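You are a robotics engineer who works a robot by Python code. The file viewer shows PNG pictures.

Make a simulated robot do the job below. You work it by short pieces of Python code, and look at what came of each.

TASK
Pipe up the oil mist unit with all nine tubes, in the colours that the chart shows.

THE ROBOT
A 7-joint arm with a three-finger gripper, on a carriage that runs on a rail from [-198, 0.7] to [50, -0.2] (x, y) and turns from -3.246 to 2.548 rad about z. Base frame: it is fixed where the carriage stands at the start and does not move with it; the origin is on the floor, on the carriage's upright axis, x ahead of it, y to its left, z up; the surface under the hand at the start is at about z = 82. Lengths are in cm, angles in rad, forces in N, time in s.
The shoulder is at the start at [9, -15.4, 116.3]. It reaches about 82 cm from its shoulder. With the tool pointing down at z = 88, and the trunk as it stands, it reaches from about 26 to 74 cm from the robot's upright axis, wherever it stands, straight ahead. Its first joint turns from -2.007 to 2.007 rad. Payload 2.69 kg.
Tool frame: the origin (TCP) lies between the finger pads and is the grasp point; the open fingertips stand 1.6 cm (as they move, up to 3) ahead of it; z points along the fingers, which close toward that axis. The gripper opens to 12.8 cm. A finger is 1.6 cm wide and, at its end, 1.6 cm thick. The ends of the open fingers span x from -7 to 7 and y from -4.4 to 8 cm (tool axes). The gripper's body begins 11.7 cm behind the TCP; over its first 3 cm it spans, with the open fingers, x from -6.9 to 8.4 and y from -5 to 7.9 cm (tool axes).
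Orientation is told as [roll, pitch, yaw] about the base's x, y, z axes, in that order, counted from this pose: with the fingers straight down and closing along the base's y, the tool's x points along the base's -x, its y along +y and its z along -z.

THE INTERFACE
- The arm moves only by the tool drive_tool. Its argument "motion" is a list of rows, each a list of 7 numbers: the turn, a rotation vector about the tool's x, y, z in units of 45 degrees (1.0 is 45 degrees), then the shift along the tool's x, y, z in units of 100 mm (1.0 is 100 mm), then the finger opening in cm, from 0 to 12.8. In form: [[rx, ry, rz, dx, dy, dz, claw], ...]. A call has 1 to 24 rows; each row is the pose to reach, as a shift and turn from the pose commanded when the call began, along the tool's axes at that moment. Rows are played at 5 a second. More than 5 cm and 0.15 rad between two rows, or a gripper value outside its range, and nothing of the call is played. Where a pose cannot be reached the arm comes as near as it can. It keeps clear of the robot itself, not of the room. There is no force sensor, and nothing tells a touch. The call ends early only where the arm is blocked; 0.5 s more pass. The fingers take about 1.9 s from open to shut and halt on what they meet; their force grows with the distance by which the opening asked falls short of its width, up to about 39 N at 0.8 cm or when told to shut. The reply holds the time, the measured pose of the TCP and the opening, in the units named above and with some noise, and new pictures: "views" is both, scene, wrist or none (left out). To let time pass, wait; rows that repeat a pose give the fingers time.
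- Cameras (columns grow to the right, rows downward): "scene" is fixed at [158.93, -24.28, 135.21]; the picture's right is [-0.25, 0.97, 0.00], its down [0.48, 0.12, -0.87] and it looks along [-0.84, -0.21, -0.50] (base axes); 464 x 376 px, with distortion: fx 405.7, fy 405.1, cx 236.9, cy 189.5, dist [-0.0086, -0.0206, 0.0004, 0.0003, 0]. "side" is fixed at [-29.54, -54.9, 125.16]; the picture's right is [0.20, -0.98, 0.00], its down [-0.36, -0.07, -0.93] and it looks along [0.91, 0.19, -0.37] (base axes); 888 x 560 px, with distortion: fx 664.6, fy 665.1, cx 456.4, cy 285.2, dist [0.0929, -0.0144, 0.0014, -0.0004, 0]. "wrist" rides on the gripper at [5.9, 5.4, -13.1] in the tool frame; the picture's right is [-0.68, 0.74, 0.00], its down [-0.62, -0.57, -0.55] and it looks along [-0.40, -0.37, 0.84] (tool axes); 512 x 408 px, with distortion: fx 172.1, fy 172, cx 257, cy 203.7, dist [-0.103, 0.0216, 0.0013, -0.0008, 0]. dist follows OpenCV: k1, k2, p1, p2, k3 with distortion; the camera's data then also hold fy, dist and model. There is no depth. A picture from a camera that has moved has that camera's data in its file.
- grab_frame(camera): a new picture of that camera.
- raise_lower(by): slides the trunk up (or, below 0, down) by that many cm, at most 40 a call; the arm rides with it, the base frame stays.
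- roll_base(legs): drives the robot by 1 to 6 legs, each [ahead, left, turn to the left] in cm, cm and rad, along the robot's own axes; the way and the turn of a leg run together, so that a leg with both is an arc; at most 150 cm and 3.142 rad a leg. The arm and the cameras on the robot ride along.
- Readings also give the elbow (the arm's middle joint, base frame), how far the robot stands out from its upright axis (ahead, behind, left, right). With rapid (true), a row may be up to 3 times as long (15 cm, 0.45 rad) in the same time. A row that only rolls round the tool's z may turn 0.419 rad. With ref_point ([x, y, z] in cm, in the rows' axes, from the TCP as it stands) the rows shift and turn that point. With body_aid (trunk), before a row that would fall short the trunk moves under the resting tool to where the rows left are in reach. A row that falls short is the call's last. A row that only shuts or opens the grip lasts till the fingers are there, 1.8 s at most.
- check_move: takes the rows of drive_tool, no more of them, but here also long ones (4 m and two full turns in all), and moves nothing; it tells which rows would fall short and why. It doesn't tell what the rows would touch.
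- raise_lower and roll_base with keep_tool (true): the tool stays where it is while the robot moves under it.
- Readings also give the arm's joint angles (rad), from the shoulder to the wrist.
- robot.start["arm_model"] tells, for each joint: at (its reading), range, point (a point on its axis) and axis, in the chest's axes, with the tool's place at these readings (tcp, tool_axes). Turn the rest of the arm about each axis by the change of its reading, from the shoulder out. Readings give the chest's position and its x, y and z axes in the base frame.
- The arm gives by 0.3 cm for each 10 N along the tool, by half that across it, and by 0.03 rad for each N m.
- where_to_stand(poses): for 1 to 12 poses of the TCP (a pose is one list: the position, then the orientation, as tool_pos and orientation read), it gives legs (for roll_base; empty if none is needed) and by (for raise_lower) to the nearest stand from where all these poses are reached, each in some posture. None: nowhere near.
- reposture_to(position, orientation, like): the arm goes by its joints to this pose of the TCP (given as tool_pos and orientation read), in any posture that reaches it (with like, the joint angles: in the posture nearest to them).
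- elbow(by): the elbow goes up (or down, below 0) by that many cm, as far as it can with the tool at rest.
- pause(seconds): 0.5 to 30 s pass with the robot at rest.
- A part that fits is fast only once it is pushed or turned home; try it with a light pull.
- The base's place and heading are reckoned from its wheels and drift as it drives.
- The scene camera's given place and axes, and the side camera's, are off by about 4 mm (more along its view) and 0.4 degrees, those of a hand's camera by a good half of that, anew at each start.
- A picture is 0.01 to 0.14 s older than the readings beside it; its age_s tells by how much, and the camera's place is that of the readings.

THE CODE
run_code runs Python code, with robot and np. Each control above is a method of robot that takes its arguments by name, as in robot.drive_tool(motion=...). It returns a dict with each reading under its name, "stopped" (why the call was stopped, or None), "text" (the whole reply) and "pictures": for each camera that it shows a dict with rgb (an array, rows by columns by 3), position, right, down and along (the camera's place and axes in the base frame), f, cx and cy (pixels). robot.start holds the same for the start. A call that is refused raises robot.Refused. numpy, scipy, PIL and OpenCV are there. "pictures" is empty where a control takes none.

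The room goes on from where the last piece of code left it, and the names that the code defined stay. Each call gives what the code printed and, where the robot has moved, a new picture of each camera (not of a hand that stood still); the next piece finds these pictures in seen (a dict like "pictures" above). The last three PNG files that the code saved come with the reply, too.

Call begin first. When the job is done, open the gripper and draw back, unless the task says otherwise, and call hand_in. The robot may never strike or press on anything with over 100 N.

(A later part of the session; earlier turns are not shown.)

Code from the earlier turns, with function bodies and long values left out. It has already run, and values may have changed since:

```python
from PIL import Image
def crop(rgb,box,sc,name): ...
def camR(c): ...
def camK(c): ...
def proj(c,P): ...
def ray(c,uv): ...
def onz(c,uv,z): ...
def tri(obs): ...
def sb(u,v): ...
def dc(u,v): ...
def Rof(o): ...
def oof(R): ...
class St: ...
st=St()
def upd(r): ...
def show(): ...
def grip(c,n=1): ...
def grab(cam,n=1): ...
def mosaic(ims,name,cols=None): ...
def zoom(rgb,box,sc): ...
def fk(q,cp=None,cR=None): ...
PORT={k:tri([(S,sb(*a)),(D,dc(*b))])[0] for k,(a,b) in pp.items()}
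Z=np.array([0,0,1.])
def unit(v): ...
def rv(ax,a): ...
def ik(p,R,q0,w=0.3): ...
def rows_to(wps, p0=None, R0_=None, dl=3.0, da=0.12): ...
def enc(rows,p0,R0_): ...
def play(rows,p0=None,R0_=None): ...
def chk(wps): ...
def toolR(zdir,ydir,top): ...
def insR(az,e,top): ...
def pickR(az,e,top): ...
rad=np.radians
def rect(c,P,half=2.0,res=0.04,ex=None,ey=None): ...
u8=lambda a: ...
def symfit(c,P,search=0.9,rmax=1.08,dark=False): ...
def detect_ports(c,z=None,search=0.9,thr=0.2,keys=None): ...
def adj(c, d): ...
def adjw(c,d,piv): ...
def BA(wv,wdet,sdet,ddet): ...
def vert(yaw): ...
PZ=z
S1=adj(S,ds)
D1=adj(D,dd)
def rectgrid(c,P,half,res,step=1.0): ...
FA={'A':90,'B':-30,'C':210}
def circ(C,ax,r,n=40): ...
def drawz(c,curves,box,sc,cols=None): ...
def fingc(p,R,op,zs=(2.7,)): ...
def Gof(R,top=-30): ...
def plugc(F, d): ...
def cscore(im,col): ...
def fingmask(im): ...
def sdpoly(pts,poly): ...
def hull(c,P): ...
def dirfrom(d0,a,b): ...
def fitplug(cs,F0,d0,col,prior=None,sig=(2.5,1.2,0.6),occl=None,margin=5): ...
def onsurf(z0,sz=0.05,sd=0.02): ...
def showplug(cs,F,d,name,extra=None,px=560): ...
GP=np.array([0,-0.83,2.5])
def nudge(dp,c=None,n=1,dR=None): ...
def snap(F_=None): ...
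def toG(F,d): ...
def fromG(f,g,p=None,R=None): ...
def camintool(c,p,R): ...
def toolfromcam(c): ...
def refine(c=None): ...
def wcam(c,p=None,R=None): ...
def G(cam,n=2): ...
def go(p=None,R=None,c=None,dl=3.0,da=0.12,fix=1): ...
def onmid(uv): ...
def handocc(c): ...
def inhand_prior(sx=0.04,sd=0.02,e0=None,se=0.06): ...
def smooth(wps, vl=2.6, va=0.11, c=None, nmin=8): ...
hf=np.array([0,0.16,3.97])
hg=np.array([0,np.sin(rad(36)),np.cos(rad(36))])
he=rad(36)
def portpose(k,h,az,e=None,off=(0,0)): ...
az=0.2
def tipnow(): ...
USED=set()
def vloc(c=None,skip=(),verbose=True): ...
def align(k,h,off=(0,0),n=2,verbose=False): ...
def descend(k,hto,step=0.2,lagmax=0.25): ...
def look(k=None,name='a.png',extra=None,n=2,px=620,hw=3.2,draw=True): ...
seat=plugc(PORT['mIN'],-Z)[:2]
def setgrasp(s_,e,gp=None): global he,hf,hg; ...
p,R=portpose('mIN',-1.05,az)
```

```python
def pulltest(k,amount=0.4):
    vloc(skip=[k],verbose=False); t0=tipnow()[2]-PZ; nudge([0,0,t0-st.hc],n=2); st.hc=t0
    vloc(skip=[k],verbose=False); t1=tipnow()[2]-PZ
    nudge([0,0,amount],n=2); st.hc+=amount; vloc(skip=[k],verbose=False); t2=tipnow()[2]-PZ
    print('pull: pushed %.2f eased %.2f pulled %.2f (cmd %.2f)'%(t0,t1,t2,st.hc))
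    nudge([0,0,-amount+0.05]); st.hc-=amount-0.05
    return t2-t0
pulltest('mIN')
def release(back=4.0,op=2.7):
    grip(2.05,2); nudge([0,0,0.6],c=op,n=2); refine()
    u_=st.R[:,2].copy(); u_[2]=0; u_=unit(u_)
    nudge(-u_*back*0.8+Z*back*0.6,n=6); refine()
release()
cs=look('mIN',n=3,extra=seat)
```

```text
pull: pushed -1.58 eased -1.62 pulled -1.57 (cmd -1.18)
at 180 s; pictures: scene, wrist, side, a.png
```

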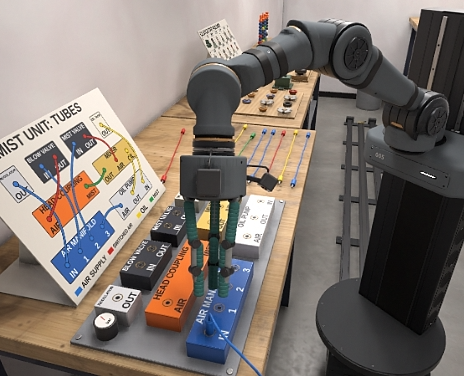

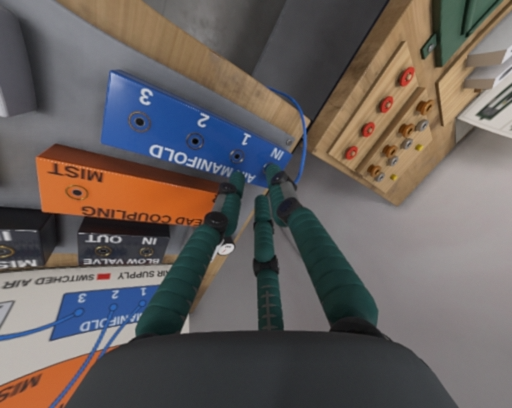

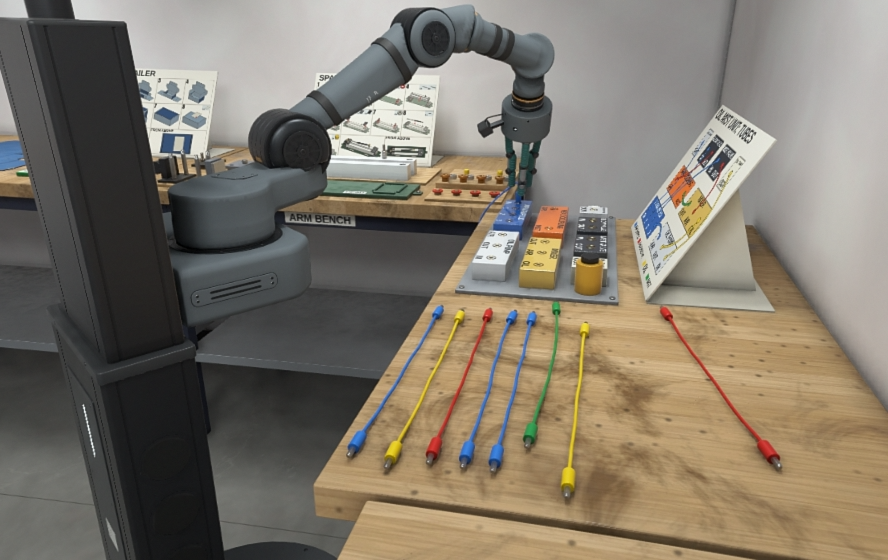

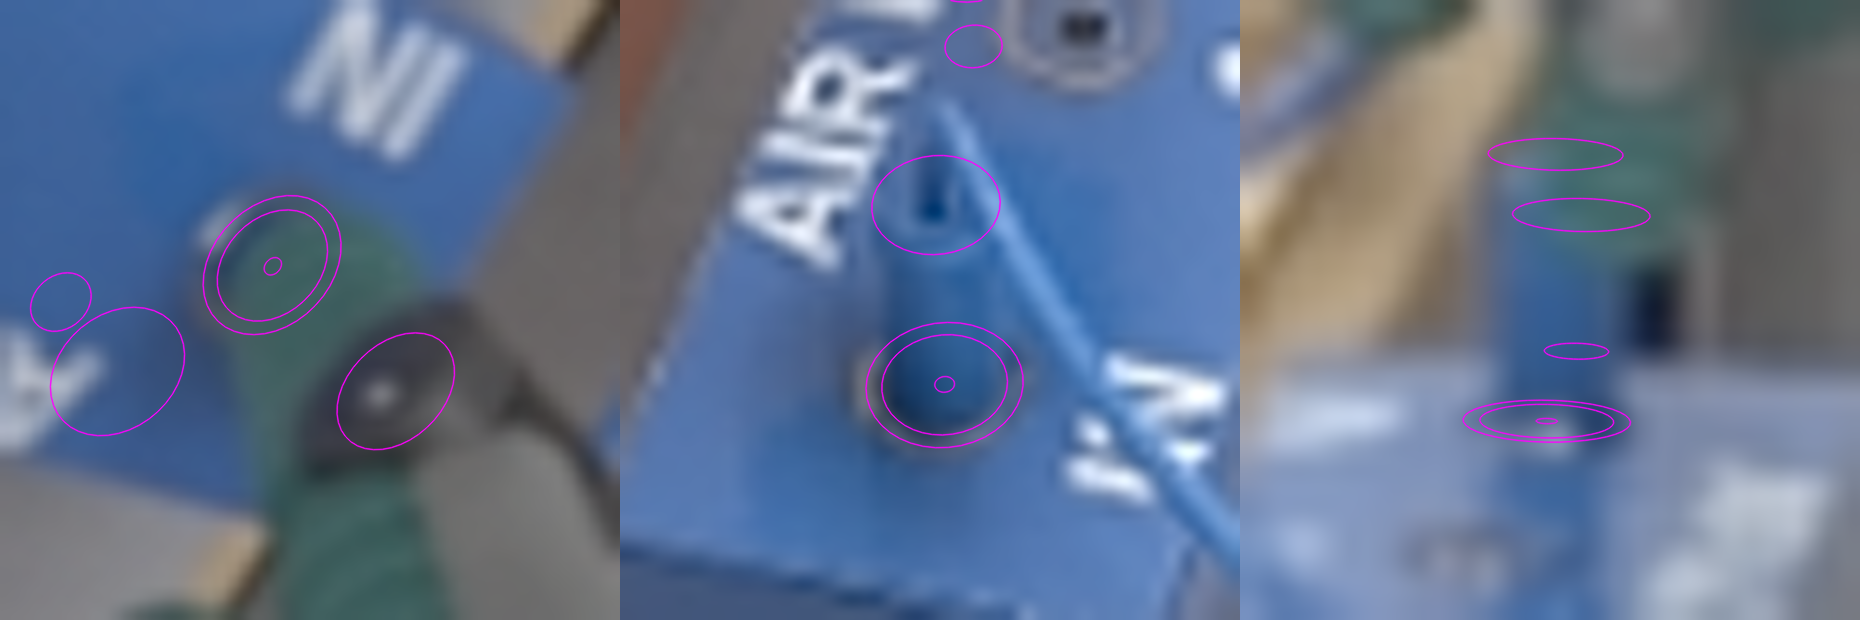

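```python
USED.add('mIN'); st.log=['mIN']
D3=G('side',1)
print('other bench',onz(D3,[(140,192),(300,199),(440,205),(525,160),(505,205)],82.1))
S3=G('scene',1); print('bench edge',onz(S3,[(265,370),(290,250),(315,135),(0,332),(120,376)],82.1))
grip(3.4,1)
path=[([110,-34,98],insR(0,rad(28),-30)),([110,-20,95],insR(-0.8,rad(32),-30)),([114,-18,80],insR(-1.0,rad(32),-30))]
print(chk(path))
smooth(path); show()
w1=G('wrist',2); Image.fromarray(zoom(w1['rgb'],(0,0,512,408),2.5)).save('a.png')
```

```text
other bench [[125.838  62.016  82.1  ]
 [127.802  18.507  82.1  ]
 [129.071 -18.19   82.1  ]
 [190.889 -32.891  82.1  ]
 [132.118 -34.173  82.1  ]]
bench edge [[120.777 -29.739  82.1  ]
 [ 91.524 -29.852  82.1  ]
 [ 26.459 -29.714  82.1  ]
 [124.505 -73.08   82.1  ]
 [126.919 -50.114  82.1  ]]
every row is in reach
t 185.8 p [114.054 -18.18   79.965] o [0.306, -0.474, -1.598] open 3.35 q [-1.658  1.325  1.04   1.323 -0.965  0.527  1.754] elbow [88.11, 0.63, 117.93] base [50.03, -0.06, -0.665] chest [49.76, -0.24, 106.42]
at 186 s; pictures: scene, wrist, side, a.png
```

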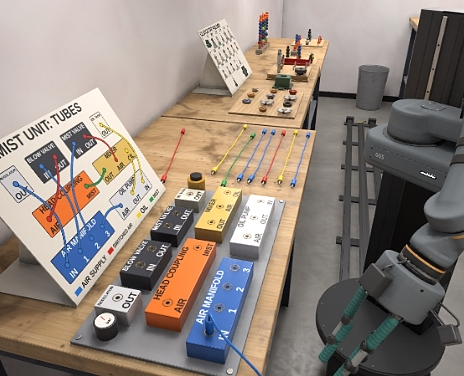

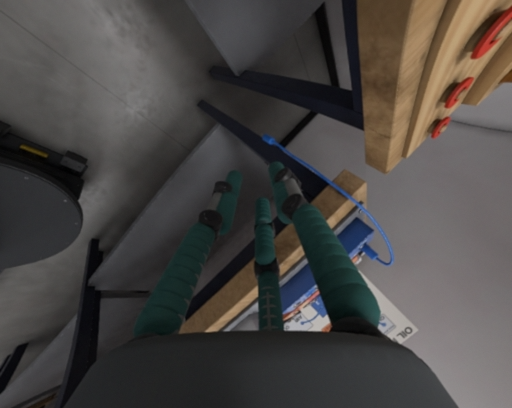

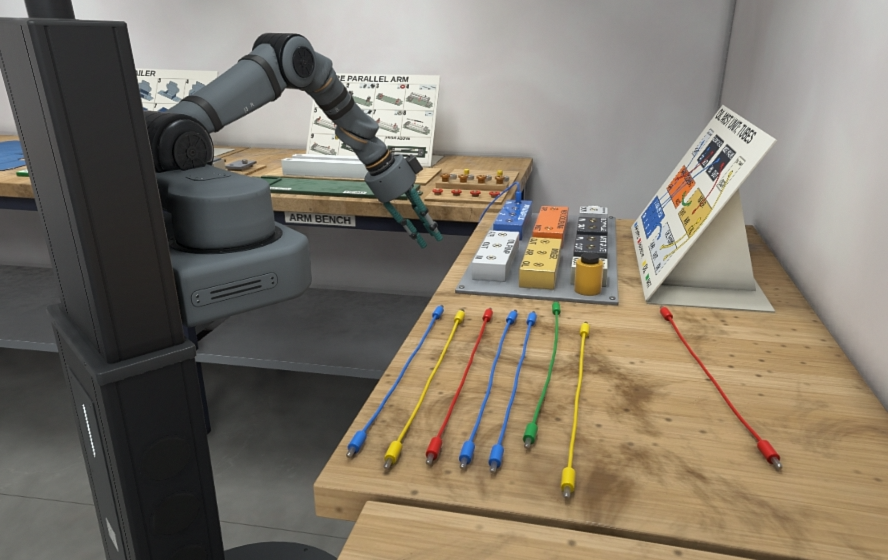

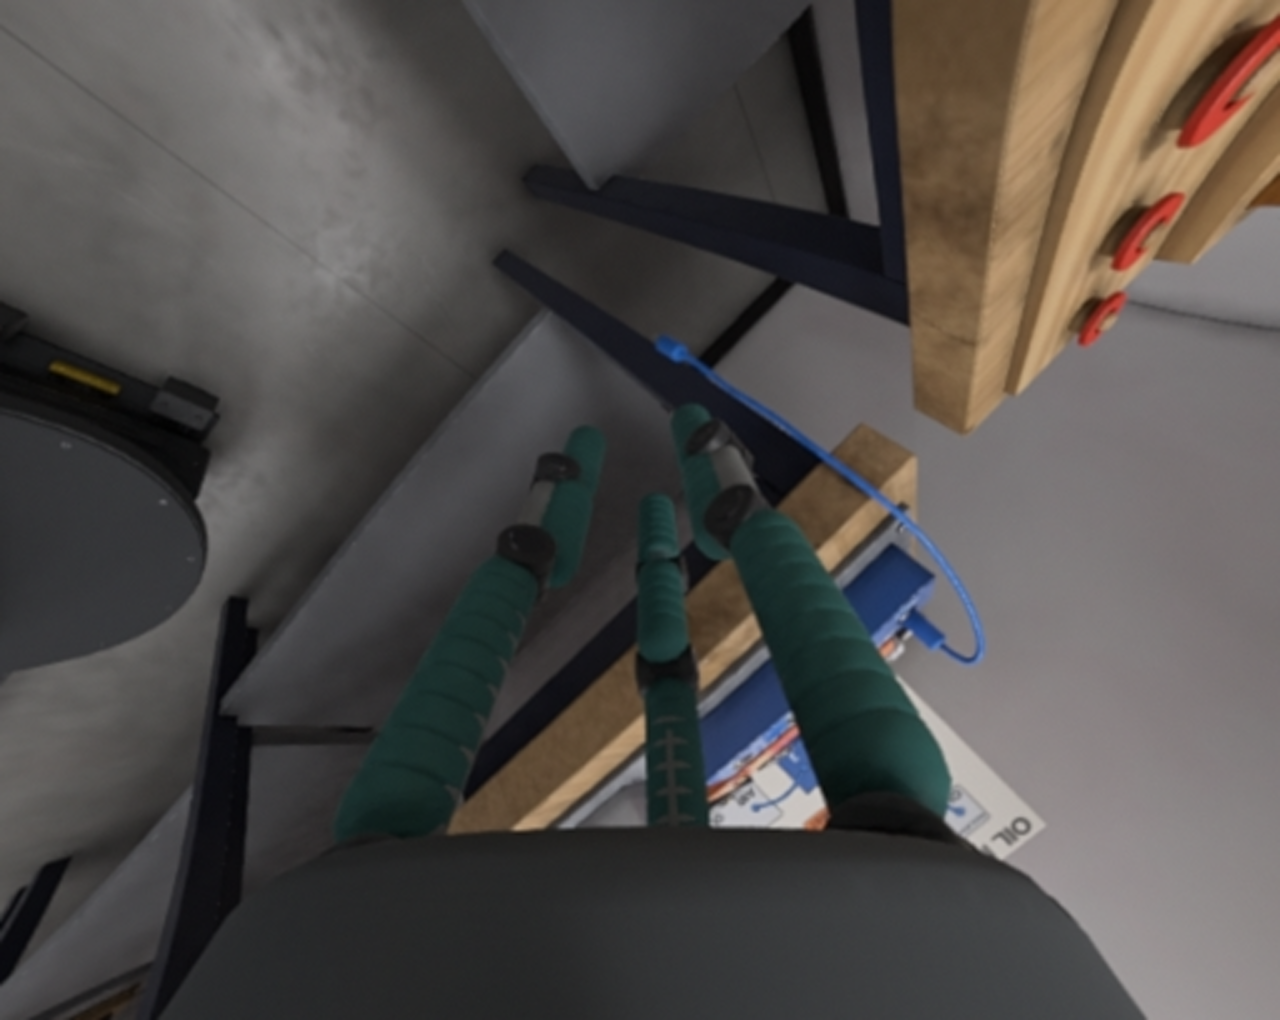

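```python
path=[([108,-21,77],insR(-0.7,rad(35),-30))]
print(chk(path)); smooth(path); show()
w2=G('wrist',2); Image.fromarray(zoom(w2['rgb'],(128,0,512,300),3)).save('a.png')
print(w1['position'],w2['position'])
print('bench2 corner',onz(w1,[(965/2.5,432/2.5),(1030/2.5,10/2.5)],82.1),'bench1 corner',onz(w1,[(916/2.5,457/2.5),(640/2.5,735/2.5)],82.1))
```

```text
every row is in reach
t 188.7 p [107.972 -20.864  77.045] o [0.333, -0.522, -1.316] open 3.35 q [-1.943  1.806  1.07   1.487 -1.78   0.119  2.386] elbow [81.93, -2.32, 117.63] base [50.03, -0.06, -0.665] chest [49.83, -0.31, 106.82]
[115.492  -6.242  90.062] [105.524  -8.643  86.595]
bench2 corner [[129.198 -33.133  82.1  ]
 [129.163 -13.505  82.1  ]] bench1 corner [[125.016 -29.961  82.1  ]
 [101.948 -32.059  82.1  ]]
at 189 s; pictures: scene, wrist, side, a.png
```

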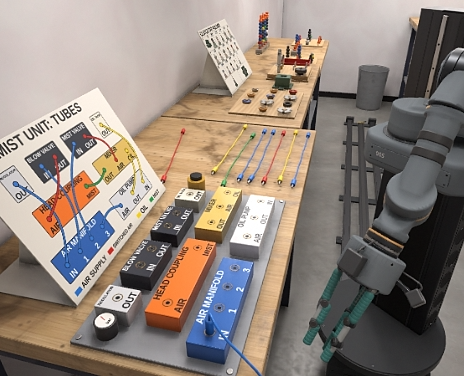

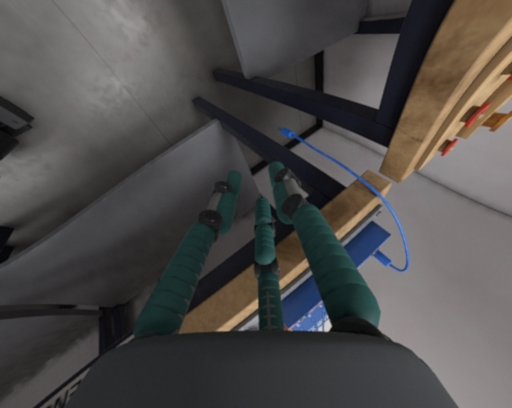

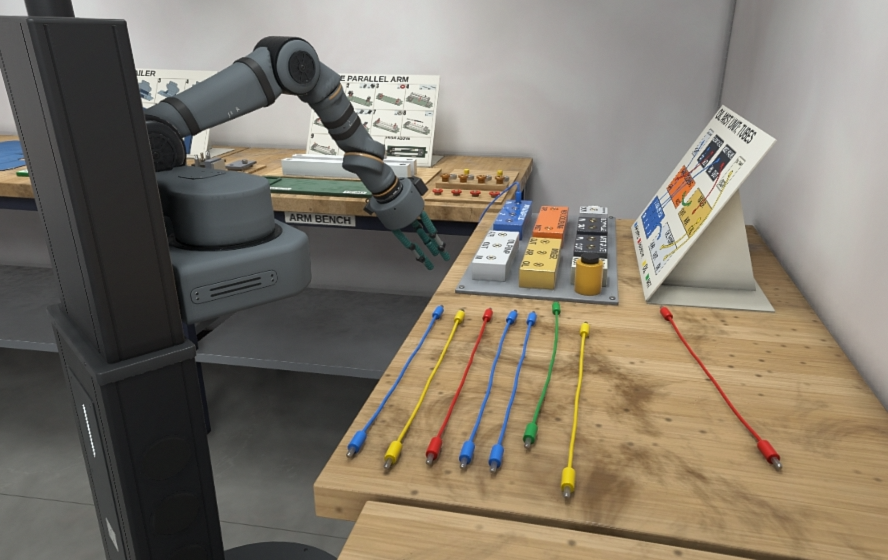

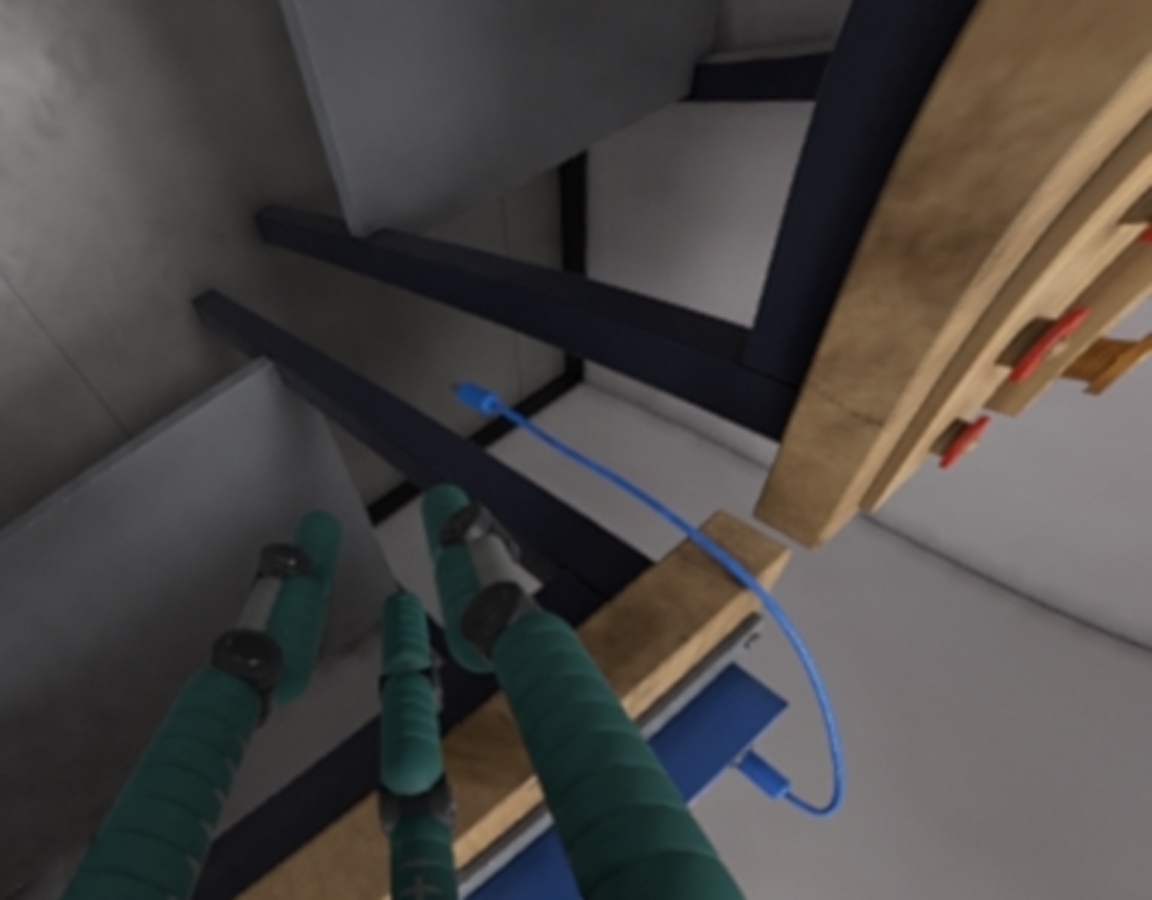

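```python
a1=lambda u,v:np.array([(u+.5)/2.5-.5,(v+.5)/2.5-.5]); a2=lambda u,v:np.array([128+(u+.5)/3-.5,(v+.5)/3-.5])
for nm,x,y in [('plug',(671,348),(477,398)),('b1 top',(916,457),(790,552)),('b1 bot',(862,424),(720,511)),('b2 top',(965,432),(815,547)),('b2 bot',(915,406),(755,513)),('leg1',(500,256),(200,297))]:
    print(nm,*tri([(w1,a1(*x)),(w2,a2(*y))]))
P0=tri([(w1,a1(671,348)),(w2,a2(477,398))])[0]
F,d,er=fitplug([w1,w2],P0-Z*1.3,-Z,'b',lambda F,d:(d+Z)[:2]/0.1); print(F,d,er)
showplug([w1,w2],F,d,'a.png')
def handpts(op):
    d=op/2+0.8; L=[]
    for a in FA.values():
        u_=np.array([np.cos(rad(a)),np.sin(rad(a)),0])
        for zz in np.arange(2.2,-4.5,-1.): L.append((*(u_*d+Z*zz),0.8))
        for zz in (-0.7,-4.3): L.append((*(u_*(d+0.7)+Z*zz),1.1))
        for t in np.linspace(0,1,6): L.append((*(u_*((d+0.5)*(1-t)+4*t)+Z*(-4.3-7*t)),1.0))
    for zz in (-12.7,-15,-17.5):
        for a in range(0,360,30): L.append((4.2*np.cos(rad(a)),4.2*np.sin(rad(a)),zz,1.05))
    u_=np.array([np.cos(rad(150)),np.sin(rad(150)),0]); v_=np.cross(Z,u_)
    for zz in (-13,-16.5):
        for s_ in (-1,1): L.append((*(u_*6.2+v_*s_+Z*zz),1.1))
    L+=[(6.4,5.9,-14.2,2.4),(5.2,4.8,-16.5,1.2),(0,0,-20,3.8),(0,0,-24,4.2),(0,0,-28,6.0)]
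    return np.array(L)
```

```text
plug [121.908 -28.113  63.326] [array([-0.1, -0.1]), array([0. , 0.1])]
b1 top [125.211 -30.432  81.903] [array([0.1, 0.1]), array([-0.1, -0.1])]
b1 bot [125.203 -30.409  78.136] [array([-0.1, -0.1]), array([0. , 0.1])]
b2 top [129.65  -34.024  81.82 ] [array([0.2, 0.3]), array([-0.2, -0.3])]
b2 bot [129.554 -33.939  78.244] [array([-0., -0.]), array([0., 0.])]
leg1 [121.778 -35.983  -4.787] [array([-0.2, -0.1]), array([0.2, 0.2])]
[121.539 -27.701  62.708] [-0.046  0.007 -0.999] 0.2031502325193685
at 189 s; pictures: a.png
```

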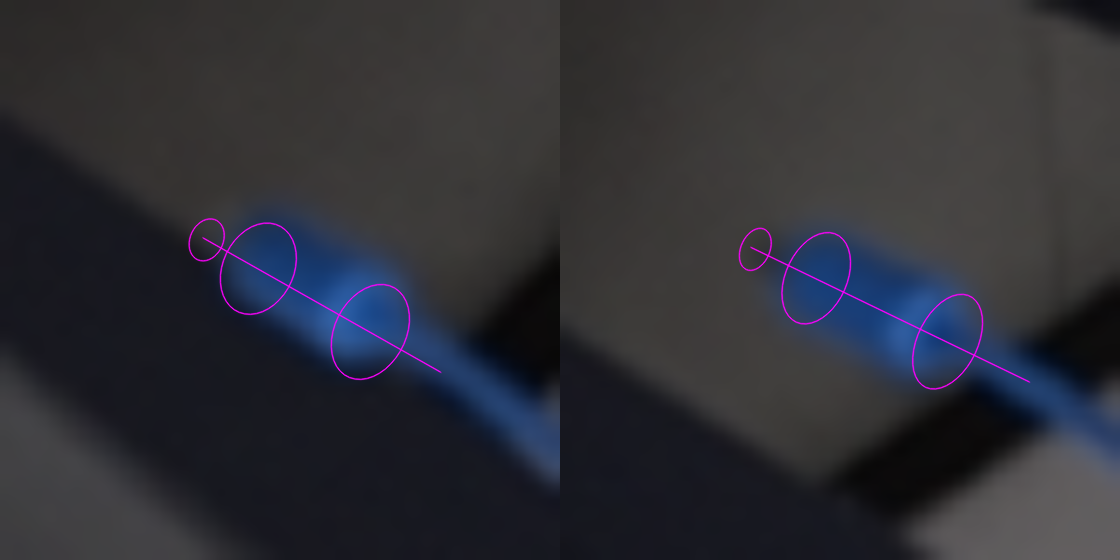

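```python
def cscore(im,col):
    im=im.astype(np.float32); R_,G_,B_=im[...,0],im[...,1],im[...,2]; s_=R_+G_+B_+25
    v,lo,hi={'b':((B_-G_)/(s_+75),0.045,0.135),'r':((R_-G_)/s_,0.14,0.36),'y':((np.minimum(R_,G_)-B_)/s_,0.14,0.26),'g':((G_-np.maximum(R_,B_))/s_,0.04,0.18)}[col]
    return np.clip((v-lo)/(hi-lo),0,1)
BOX={'bench':([22,-95,78],[125.3,-30.1,82.1]),'frame':([24,-95,70],[123,-32.5,78]),'leg':([117,-38,0],[123,-32.5,78]),'leg0':([24,-38,0],[30,-32.5,78]),'bench0':([-100,-95,78],[21,-30,83.5]),'bench2':([129.2,-34,78],[200,100,82.1]),'frame2':([131,-32,0],[200,100,78]),'kit2':([131.5,-32,82],[200,100,88]),
'blocks':([75,-58.6,82],[122.5,-35.4,86.25]),'tank':([73,-57.5,82],[78,-53.4,90]),'gauge':([119,-57.6,82],[123.5,-53.5,87])}
def boxd(P,lo,hi): 
    q=np.maximum(np.array(lo)-P,P-np.array(hi)); return np.linalg.norm(np.maximum(q,0),axis=1)+np.minimum(q.max(1),0)
def chartd(P):
    # wedge under the chart's face
    n=unit([0,CH[1][1]-CH[0][1],-(CH[1][0]-CH[0][0])]); df=(P-[0,*CH[0]])@n
    return np.maximum.reduce([df,P[:,2]-CH[1][1],CHX[0]-P[:,0],P[:,0]-CHX[1]])
c1=tri([(S1,(165,191)),(D1,(646,301))]); c2=tri([(S1,(97,87)),(D1,(776,139))]); c3=tri([(S1,(77,305)),(D1,(631,228))]); print(c1,c2,c3)
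CH=[(c1[0][1],c1[0][2]),(c2[0][1],c2[0][2])]; CHX=(c1[0][0]-.5,c3[0][0]+.5)
def clear(p,R,op=None,q=None,top=4):
    H=handpts(st.claw if op is None else op); P=p+H[:,:3]@R.T; r=H[:,3]; tag=['fing' if h[2]>-11.5 else ('cam' if h[0]>5 and h[1]>4.5 else 'body') for h in H]
    if q is not None:
        J=fk(q)[2]; A=np.array([J[3]*(1-t)+J[5]*t for t in np.linspace(0,1,5)]+[J[2]*(1-t)+J[3]*t for t in np.linspace(0,1,5)]); P=np.r_[P,A]; r=np.r_[r,np.full(10,6.)]; tag+=['arm']*10
    out=[]; ob={k:boxd(P,*b) for k,b in BOX.items()}; ob['chart']=chartd(P)
    for k in USED: ob[k]=boxd(P,PORT[k]+[0,0,0],PORT[k]+[0,0,2.2])-0.65
    tag=np.array(tag)
    for k,dd_ in ob.items():
        dd_=dd_-r; i=np.argmin(dd_); out.append((round(float(dd_[i]),1),k,str(tag[i])))
    return sorted(out)[:top]
F,d,er=fitplug([w1,w2],P0-Z*1.3,-Z,'b',lambda F,d:(d+Z)[:2]/0.05); print(F,d,er)
def graspfor(F,d,az,e,s_=2.0,gp=None):
    u_=np.array([np.cos(az),np.sin(az),0]); u_=unit(u_-d*(u_@d)); R=toolR(u_*np.sin(e)+d*np.cos(e),-u_,-30)
    return F-d*s_-Gof(R)@(GP if gp is None else gp),R
for az_ in (-0.6,-0.8,-1.0,-1.2,-1.4):
    p,R=graspfor(F,d,az_,rad(32)); q,er=ik(p,R,np.array([-.7,.2,1.3,1.2,-.3,.5,1.2])); print(az_,p,clear(p,R,3,q),q,round(er,2))
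```

```text
(array([ 74.998, -64.761,  82.22 ]), [array([-0.3, -0.2]), array([-0.5,  0.2])]) (array([ 74.725, -79.654, 108.479]), [array([0., 0.]), array([ 0.1, -0.1])]) (array([116.276, -63.983,  82.401]), [array([-0.1, -0.1]), array([-0.1,  0. ])])
[121.681 -27.862  62.52 ] [-0.015 -0.024 -1.   ] 0.09310286491813495
-0.6 [120.063 -26.627  66.197] [(2.2, 'leg', 'fing'), (2.5, 'bench', 'fing'), (2.9, 'frame', 'fing'), (7.3, 'frame2', 'fing')] [-1.143  0.96   1.432  1.119 -1.198  0.108  1.749] 0.0
-0.8 [120.323 -26.317  66.185] [(2.4, 'leg', 'fing'), (3.3, 'frame', 'fing'), (3.5, 'bench', 'body'), (7.0, 'frame2', 'fing')] [-1.153  0.901  1.468  1.026 -1.15   0.297  1.827] 0.0
-1.0 [120.64  -26.065  66.174] [(2.7, 'leg', 'fing'), (3.8, 'frame', 'fing'), (4.1, 'bench', 'body'), (4.4, 'bench2', 'cam')] [-1.108  0.783  1.517  0.9   -1.082  0.511  1.865] 0.0
-1.2 [121.001 -25.882  66.164] [(1.7, 'bench2', 'cam'), (3.1, 'leg', 'fing'), (3.2, 'frame2', 'cam'), (4.3, 'frame', 'fing')] [-0.942  0.524  1.563  0.788 -1.06   0.742  1.951] 0.0
-1.4 [121.392 -25.774  66.156] [(-0.5, 'bench2', 'cam'), (0.5, 'frame2', 'cam'), (3.4, 'leg', 'fing'), (4.1, 'kit2', 'cam')] [-0.642  0.101  1.704  0.452 -1.01   1.112  1.905] 0.0
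at 189 s; pictures: none, as the robot has not moved
```

```python
azg=-0.95; eg=rad(32); ug=np.array([np.cos(azg),np.sin(azg),0])
p,R=graspfor(F,d,azg,eg)
print(chk([(p-ug*6+Z*3,R),(p,R),([117,-22,82],R),([111,-24,97],insR(-0.8,eg,-30)),([106,-37,99],insR(-0.5,eg,-30)),([108,-49,96],insR(-0.3,eg,-30)),portpose('rOUT',0,-0.3,eg)]))
smooth([(p-ug*6+Z*2,R)]); show()
w3=G('wrist',2)
F,d,er=fitplug([w1,w2,w3],F,d,'b',lambda F,d:(d+Z)[:2]/0.05); print(F,d,er)
showplug([w1,w2,w3],F,d,'a.png')
```

```text
every row is in reach
t 191.3 p [117.158 -21.278  68.147] o [0.289, -0.504, -1.533] open 3.35 q [-1.293  0.949  1.375  1.232 -1.504  0.4    2.346] elbow [94.5, -3.67, 110.25] base [50.03, -0.06, -0.665] chest [49.69, -0.27, 107.83]
[121.885 -28.181  61.869] [-0.096  0.046 -0.994] 0.3363734539288517
at 191 s; pictures: scene, wrist, side, a.png
```

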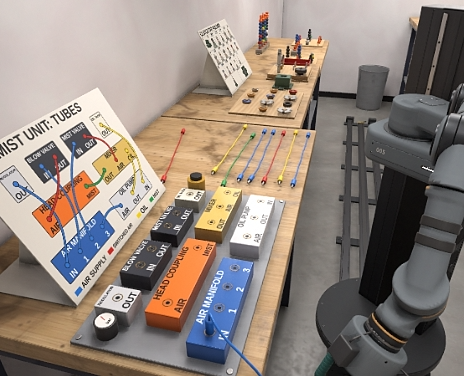

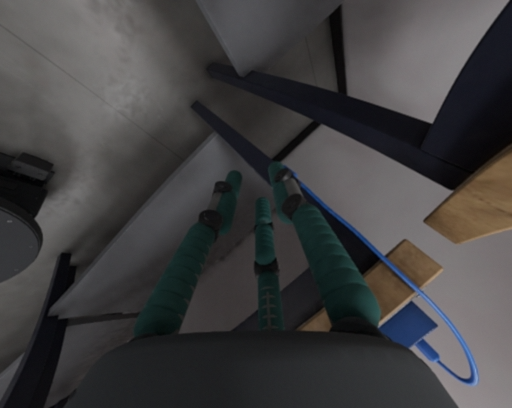

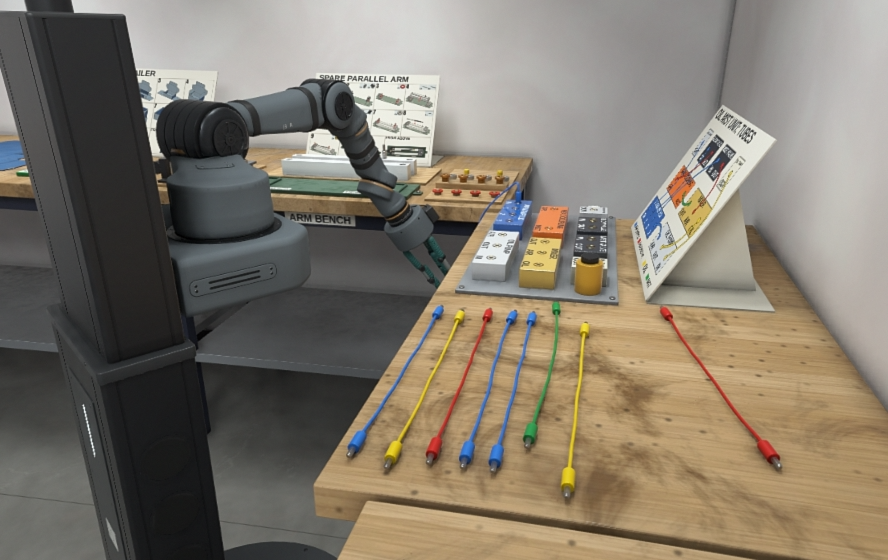

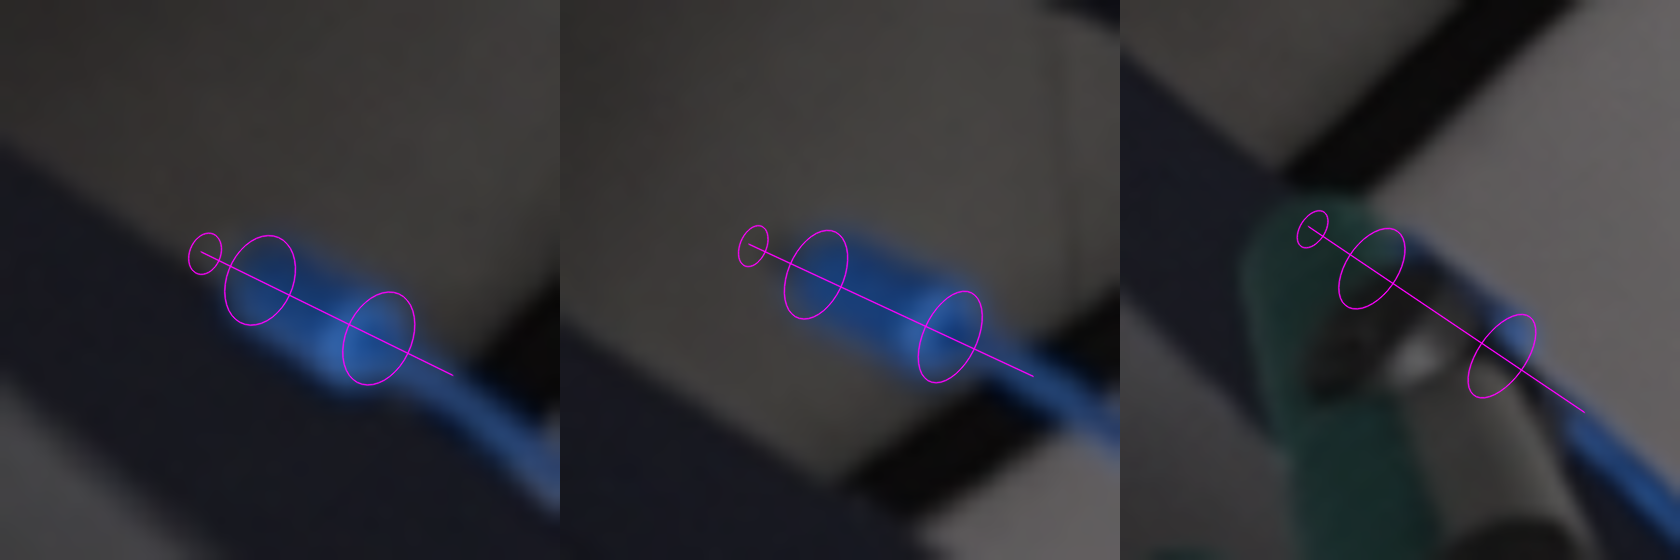

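```python
F,d,er=fitplug([w1,w2],P0-Z*1.3,-Z,'b',lambda F,d:(d+Z)[:2]/0.05)
p,R=graspfor(F,d,azg,eg); lf=np.cross(Z,ug)
for pp_ in (p-R[:,2]*5,p-ug*4-lf*5-Z*3):
    print(clear(pp_,R),proj(wcam(w3,pp_,R),[F]))
smooth([(p-R[:,2]*5,R)]); w4=G('wrist',2)
smooth([(p-ug*5-lf*3-Z*3,R)]); w5=G('wrist',2); print(clear(st.p,st.R))
F,d,er=fitplug([w1,w2,w4,w5],F,d,'b',lambda F,d:(d+Z)[:2]/0.05); print(F,d,er)
showplug([w1,w2,w4,w5],F,d,'a.png',px=450)
```

```text
[(4.7, 'leg', 'fing'), (4.8, 'frame', 'fing'), (5.2, 'bench', 'fing'), (6.5, 'bench2', 'cam')] [[255.45  161.428]]
[(4.1, 'leg', 'fing'), (4.3, 'bench', 'body'), (5.3, 'frame', 'fing'), (10.5, 'blocks', 'body')] [[317.337 150.812]]
[(5.2, 'leg', 'fing'), (6.2, 'bench', 'body'), (7.1, 'frame', 'fing'), (11.1, 'bench2', 'cam')]
[121.904 -28.311  62.113] [ 0.025 -0.139 -0.99 ] 0.127840941119696
at 196 s; pictures: scene, wrist, side, a.png
```

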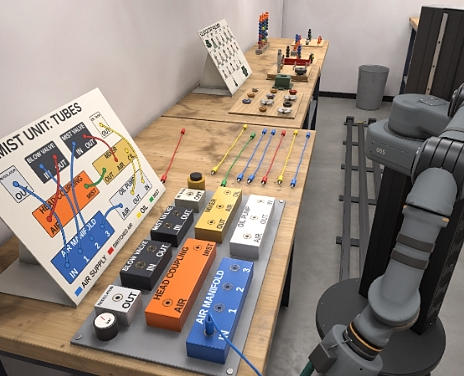

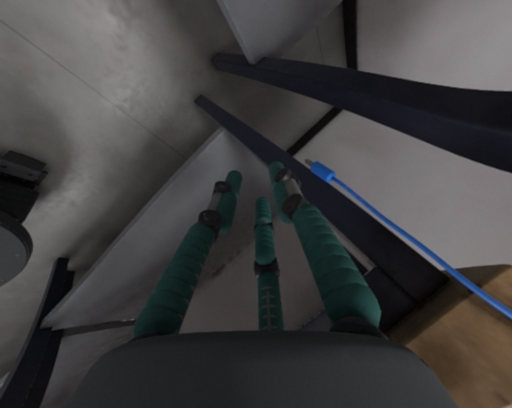

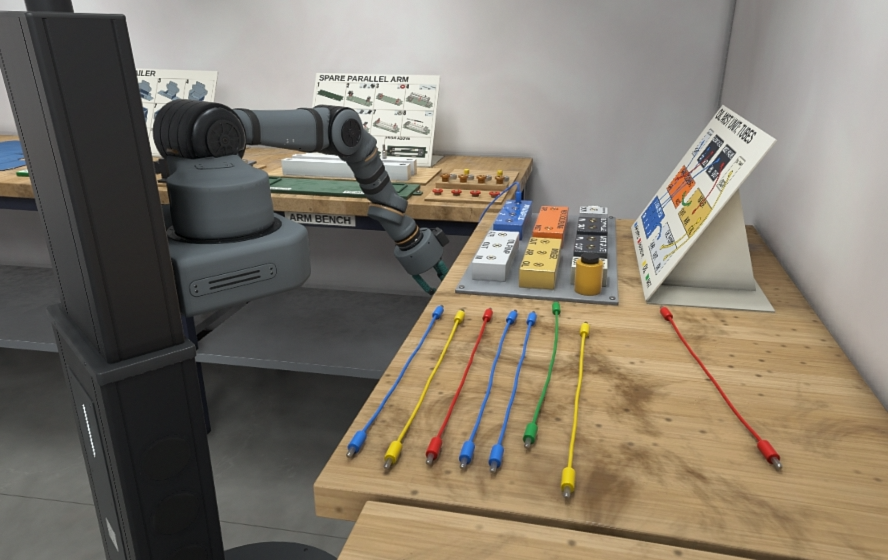

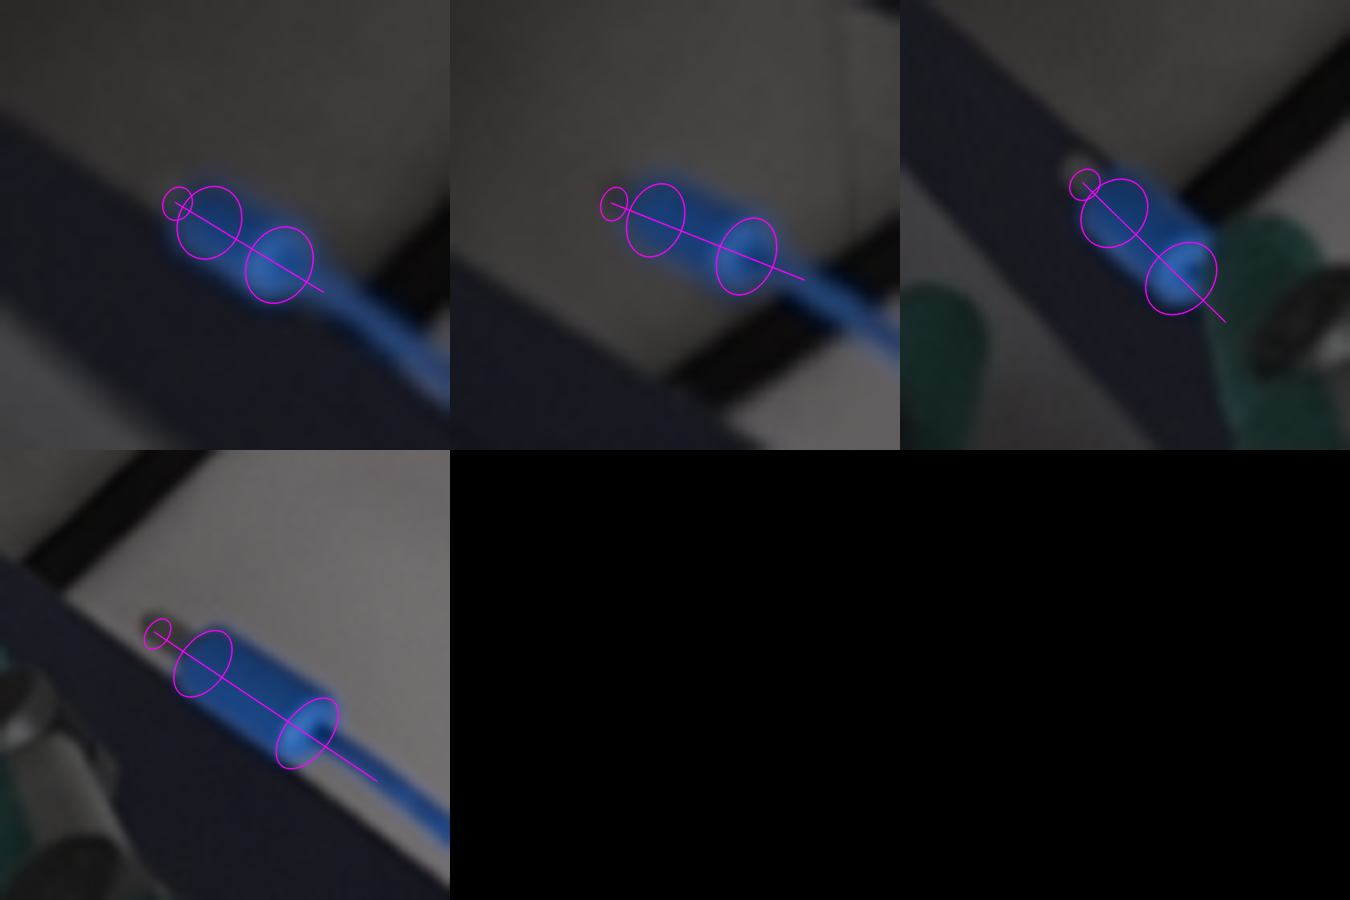

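```python
def hang(sd=0.01): return lambda F,d:(d+Z)[:2]/sd
for i in range(4):
    upd(robot.pause(seconds=0.7)); c=G('wrist',1); F_,d_,er=fitplug([c],F,-Z,'b',lambda F1,d1:np.r_[(d1+Z)[:2]/0.01,(F1-F)/0.3],sig=(.6,)); print(proj(c,F_))
F,d,er=fitplug([w1,w4,w5],F,-Z,'b',hang()); print(F,d,er)
p,R=graspfor(F,-Z,azg,eg,s_=2.0,gp=np.array([0,-.83,2.4]))
smooth([(p-ug*3,R)]); smooth([(p,R)],vl=1); go(p,R); show()
c=G('wrist',3); F1,d1,er=fitplug([c],F,-Z,'b',lambda F1,d1:np.r_[(d1+Z)[:2]/0.01,(F1-F)/0.2],sig=(1.2,.6),occl=handocc); print(F1-F,toG(F1,d1),er)
showplug([c],F1,d1,'a.png',fingc(st.p,st.R,st.open,(2.85,)),700)
```

```text
[[314.602 166.466]]
[[314.579 166.451]]
[[314.593 166.42 ]]
[[314.532 166.46 ]]
[121.95  -28.512  61.914] [-0.004 -0.07  -0.998] 0.13706152466809438
t 203.4 p [120.735 -26.819  65.465] o [0.311, -0.475, -1.545] open 3.35 q [-0.93   0.606  1.494  1.045 -1.29   0.377  2.135] elbow [97.02, -9.36, 106.3] base [50.03, -0.06, -0.665] chest [49.67, -0.25, 107.83]
[-0.098  0.093 -0.16 ] (array([0.054, 0.321, 4.18 ]), array([0.003, 0.528, 0.849])) 0.08555795139985353
at 203 s; pictures: scene, wrist, side, a.png
```

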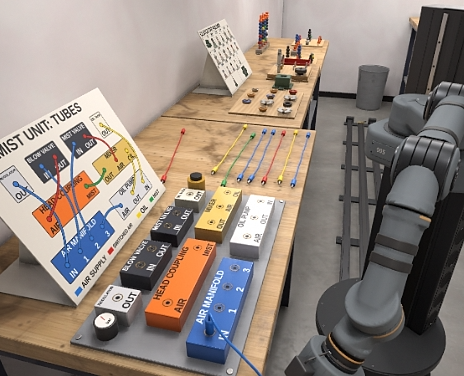

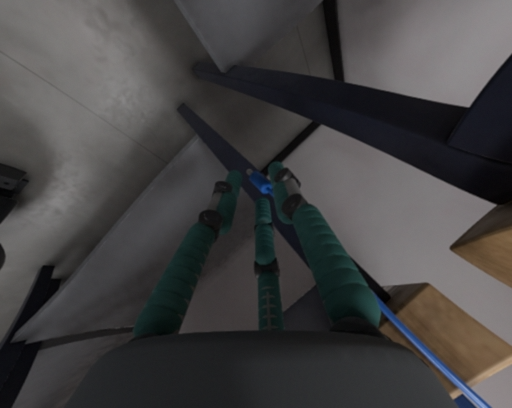

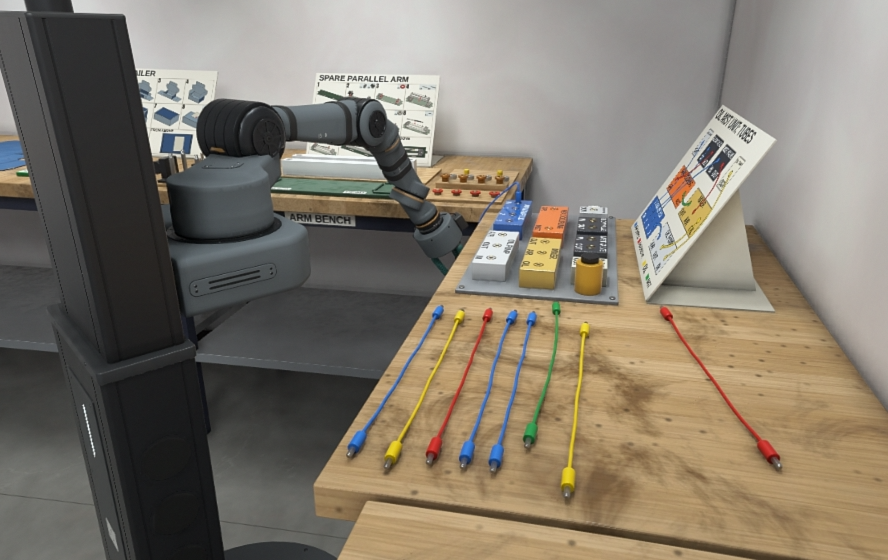

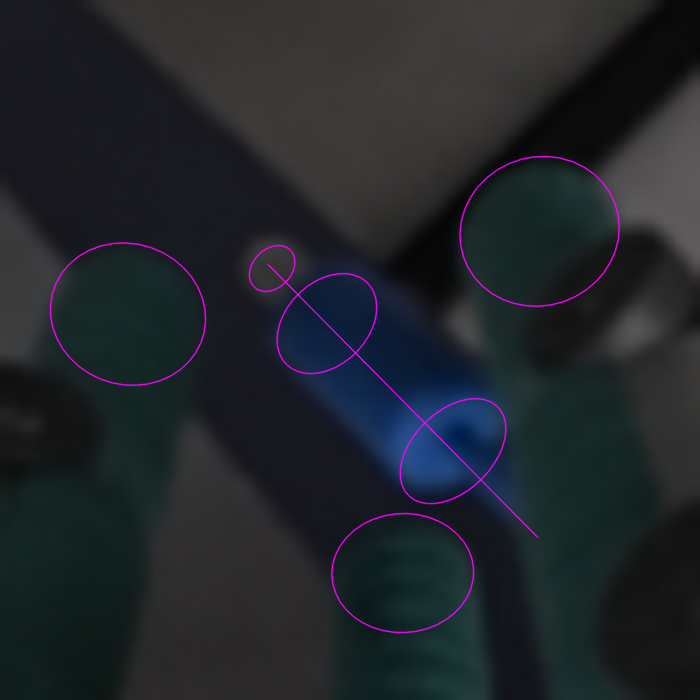

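```python
nudge([0,0,-0.08])
grip(2.1,2); grip(1.3,2); grip(0,2); print(st.open)
def measure(col,s0=2.0,e0=None,name='a.png',n=4,se=0.05):
    global hf,hg,he
    e0=he if e0 is None else e0
    g0=np.array([0,np.sin(e0),np.cos(e0)]); c=G('wrist',n); F0,d0=fromG(GP+g0*s0,g0)
    F,d,er=fitplug([c],F0,d0,col,inhand_prior(0.01,0.005,e0,se),sig=(1.2,.6),occl=handocc); f,g=toG(F,d)
    hf,hg=f*[0,1,1],unit(g*[0,1,1]); he=np.arctan2(hg[1],hg[2]); t=(hf[1]-GP[1])/hg[1]
    low=np.array([0,1.66+.5,2.55])@hg+.3-hf@hg
    print('in hand f',hf,'e %.1f'%np.degrees(he),'pinch s %.2f z %.2f'%(t,hf[2]-t*hg[2]),'third finger clearance %.2f'%-low,'err %.2f'%er,'open',st.open)
    c2=dict(c); c2['rgb']=u8(255*(c['avg']/255)**0.6); uv=proj(c,[F])[0]; box=(uv[0]-22,uv[1]-22,uv[0]+22,uv[1]+22)
    mosaic([drawz(c2,[],box,12),drawz(c2,plugc(F,d),box,12)],name)
measure('b',2.0,eg)
```

```text
1.62
in hand f [0.    0.492 3.128] e 32.2 pinch s 2.48 z 1.03 third finger clearance -0.70 err 0.24 open 1.62
at 207 s; pictures: scene, wrist, side, a.png
```

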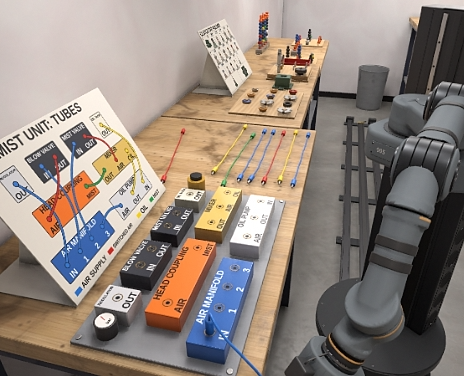

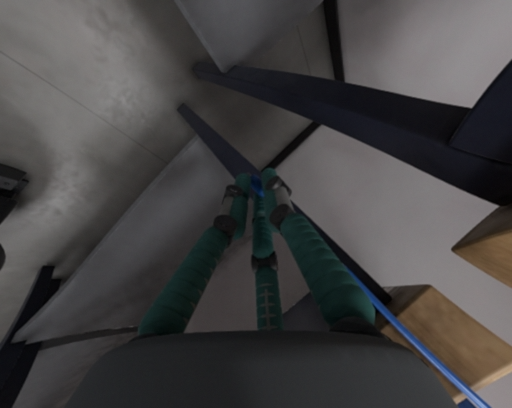

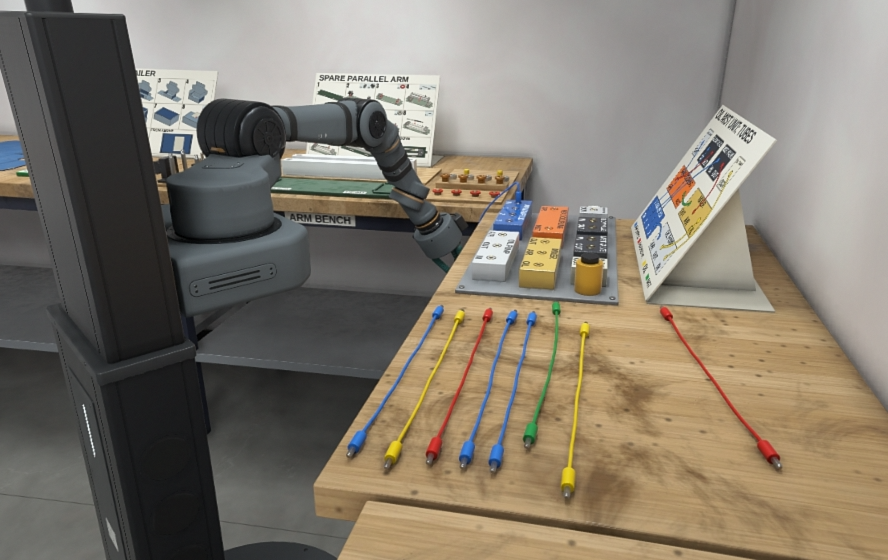

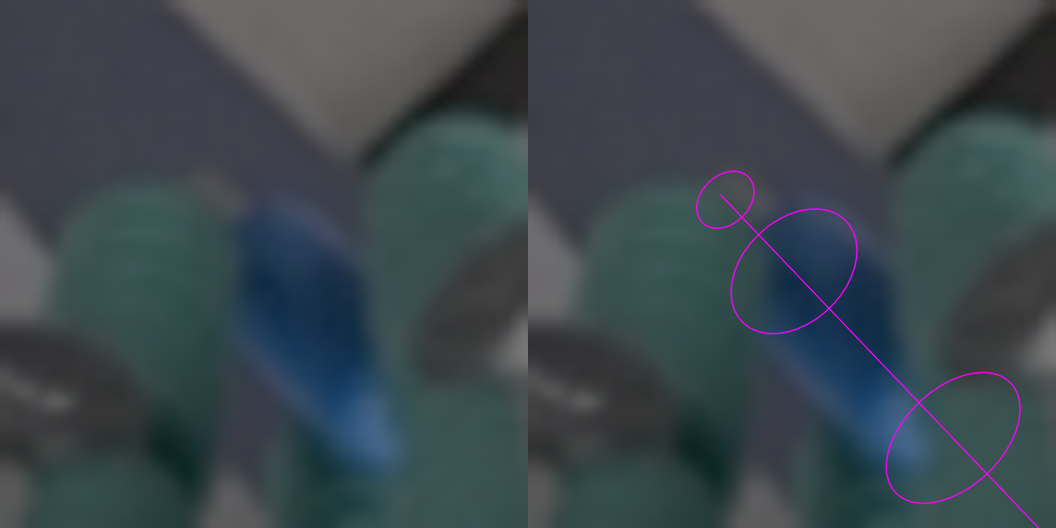

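```python
def loosefit(col,f0,name=None,dd0=-Z,sx=0.06):
    c=G('wrist',3); Gm=Gof(st.R); p0=st.p.copy(); F0=p0+Gm@f0
    F1,d1,er=fitplug([c],F0,dd0,col,lambda F1,d1:np.r_[(d1-dd0)/0.02,(Gm[:,0]@(F1-d1*1.8-p0))/sx*3],sig=(2,1.2,.6),occl=handocc)
    f,g=toG(F1,d1); print('loose',f,g,round(er,2))
    if name:
        c2=dict(c); c2['rgb']=u8(255*(c['avg']/255)**0.6); uv=proj(c,[F1])[0]; box=(uv[0]-22,uv[1]-22,uv[0]+22,uv[1]+22)
        mosaic([drawz(c2,[],box,12),drawz(c2,plugc(F1,d1),box,12)],name)
    return f,g
grip(2.0,2); upd(robot.pause(seconds=1.5))
f,g=loosefit('b',np.array([0,.45,3.3]),'b.png')
ft=np.array([0,-.83,2.4])+g*1.95
nudge(Gof(st.R)@((f-ft)*[0,1,1]+[-0.25,0,0]),n=3); upd(robot.pause(seconds=2))
f,g=loosefit('b',ft,'a.png')
```

```text
loose [0.003 0.363 3.474] [0.002 0.529 0.849] 0.1
loose [0.005 0.206 4.086] [0.003 0.531 0.847] 0.09
at 212 s; pictures: scene, wrist, side, b.png, a.png
```

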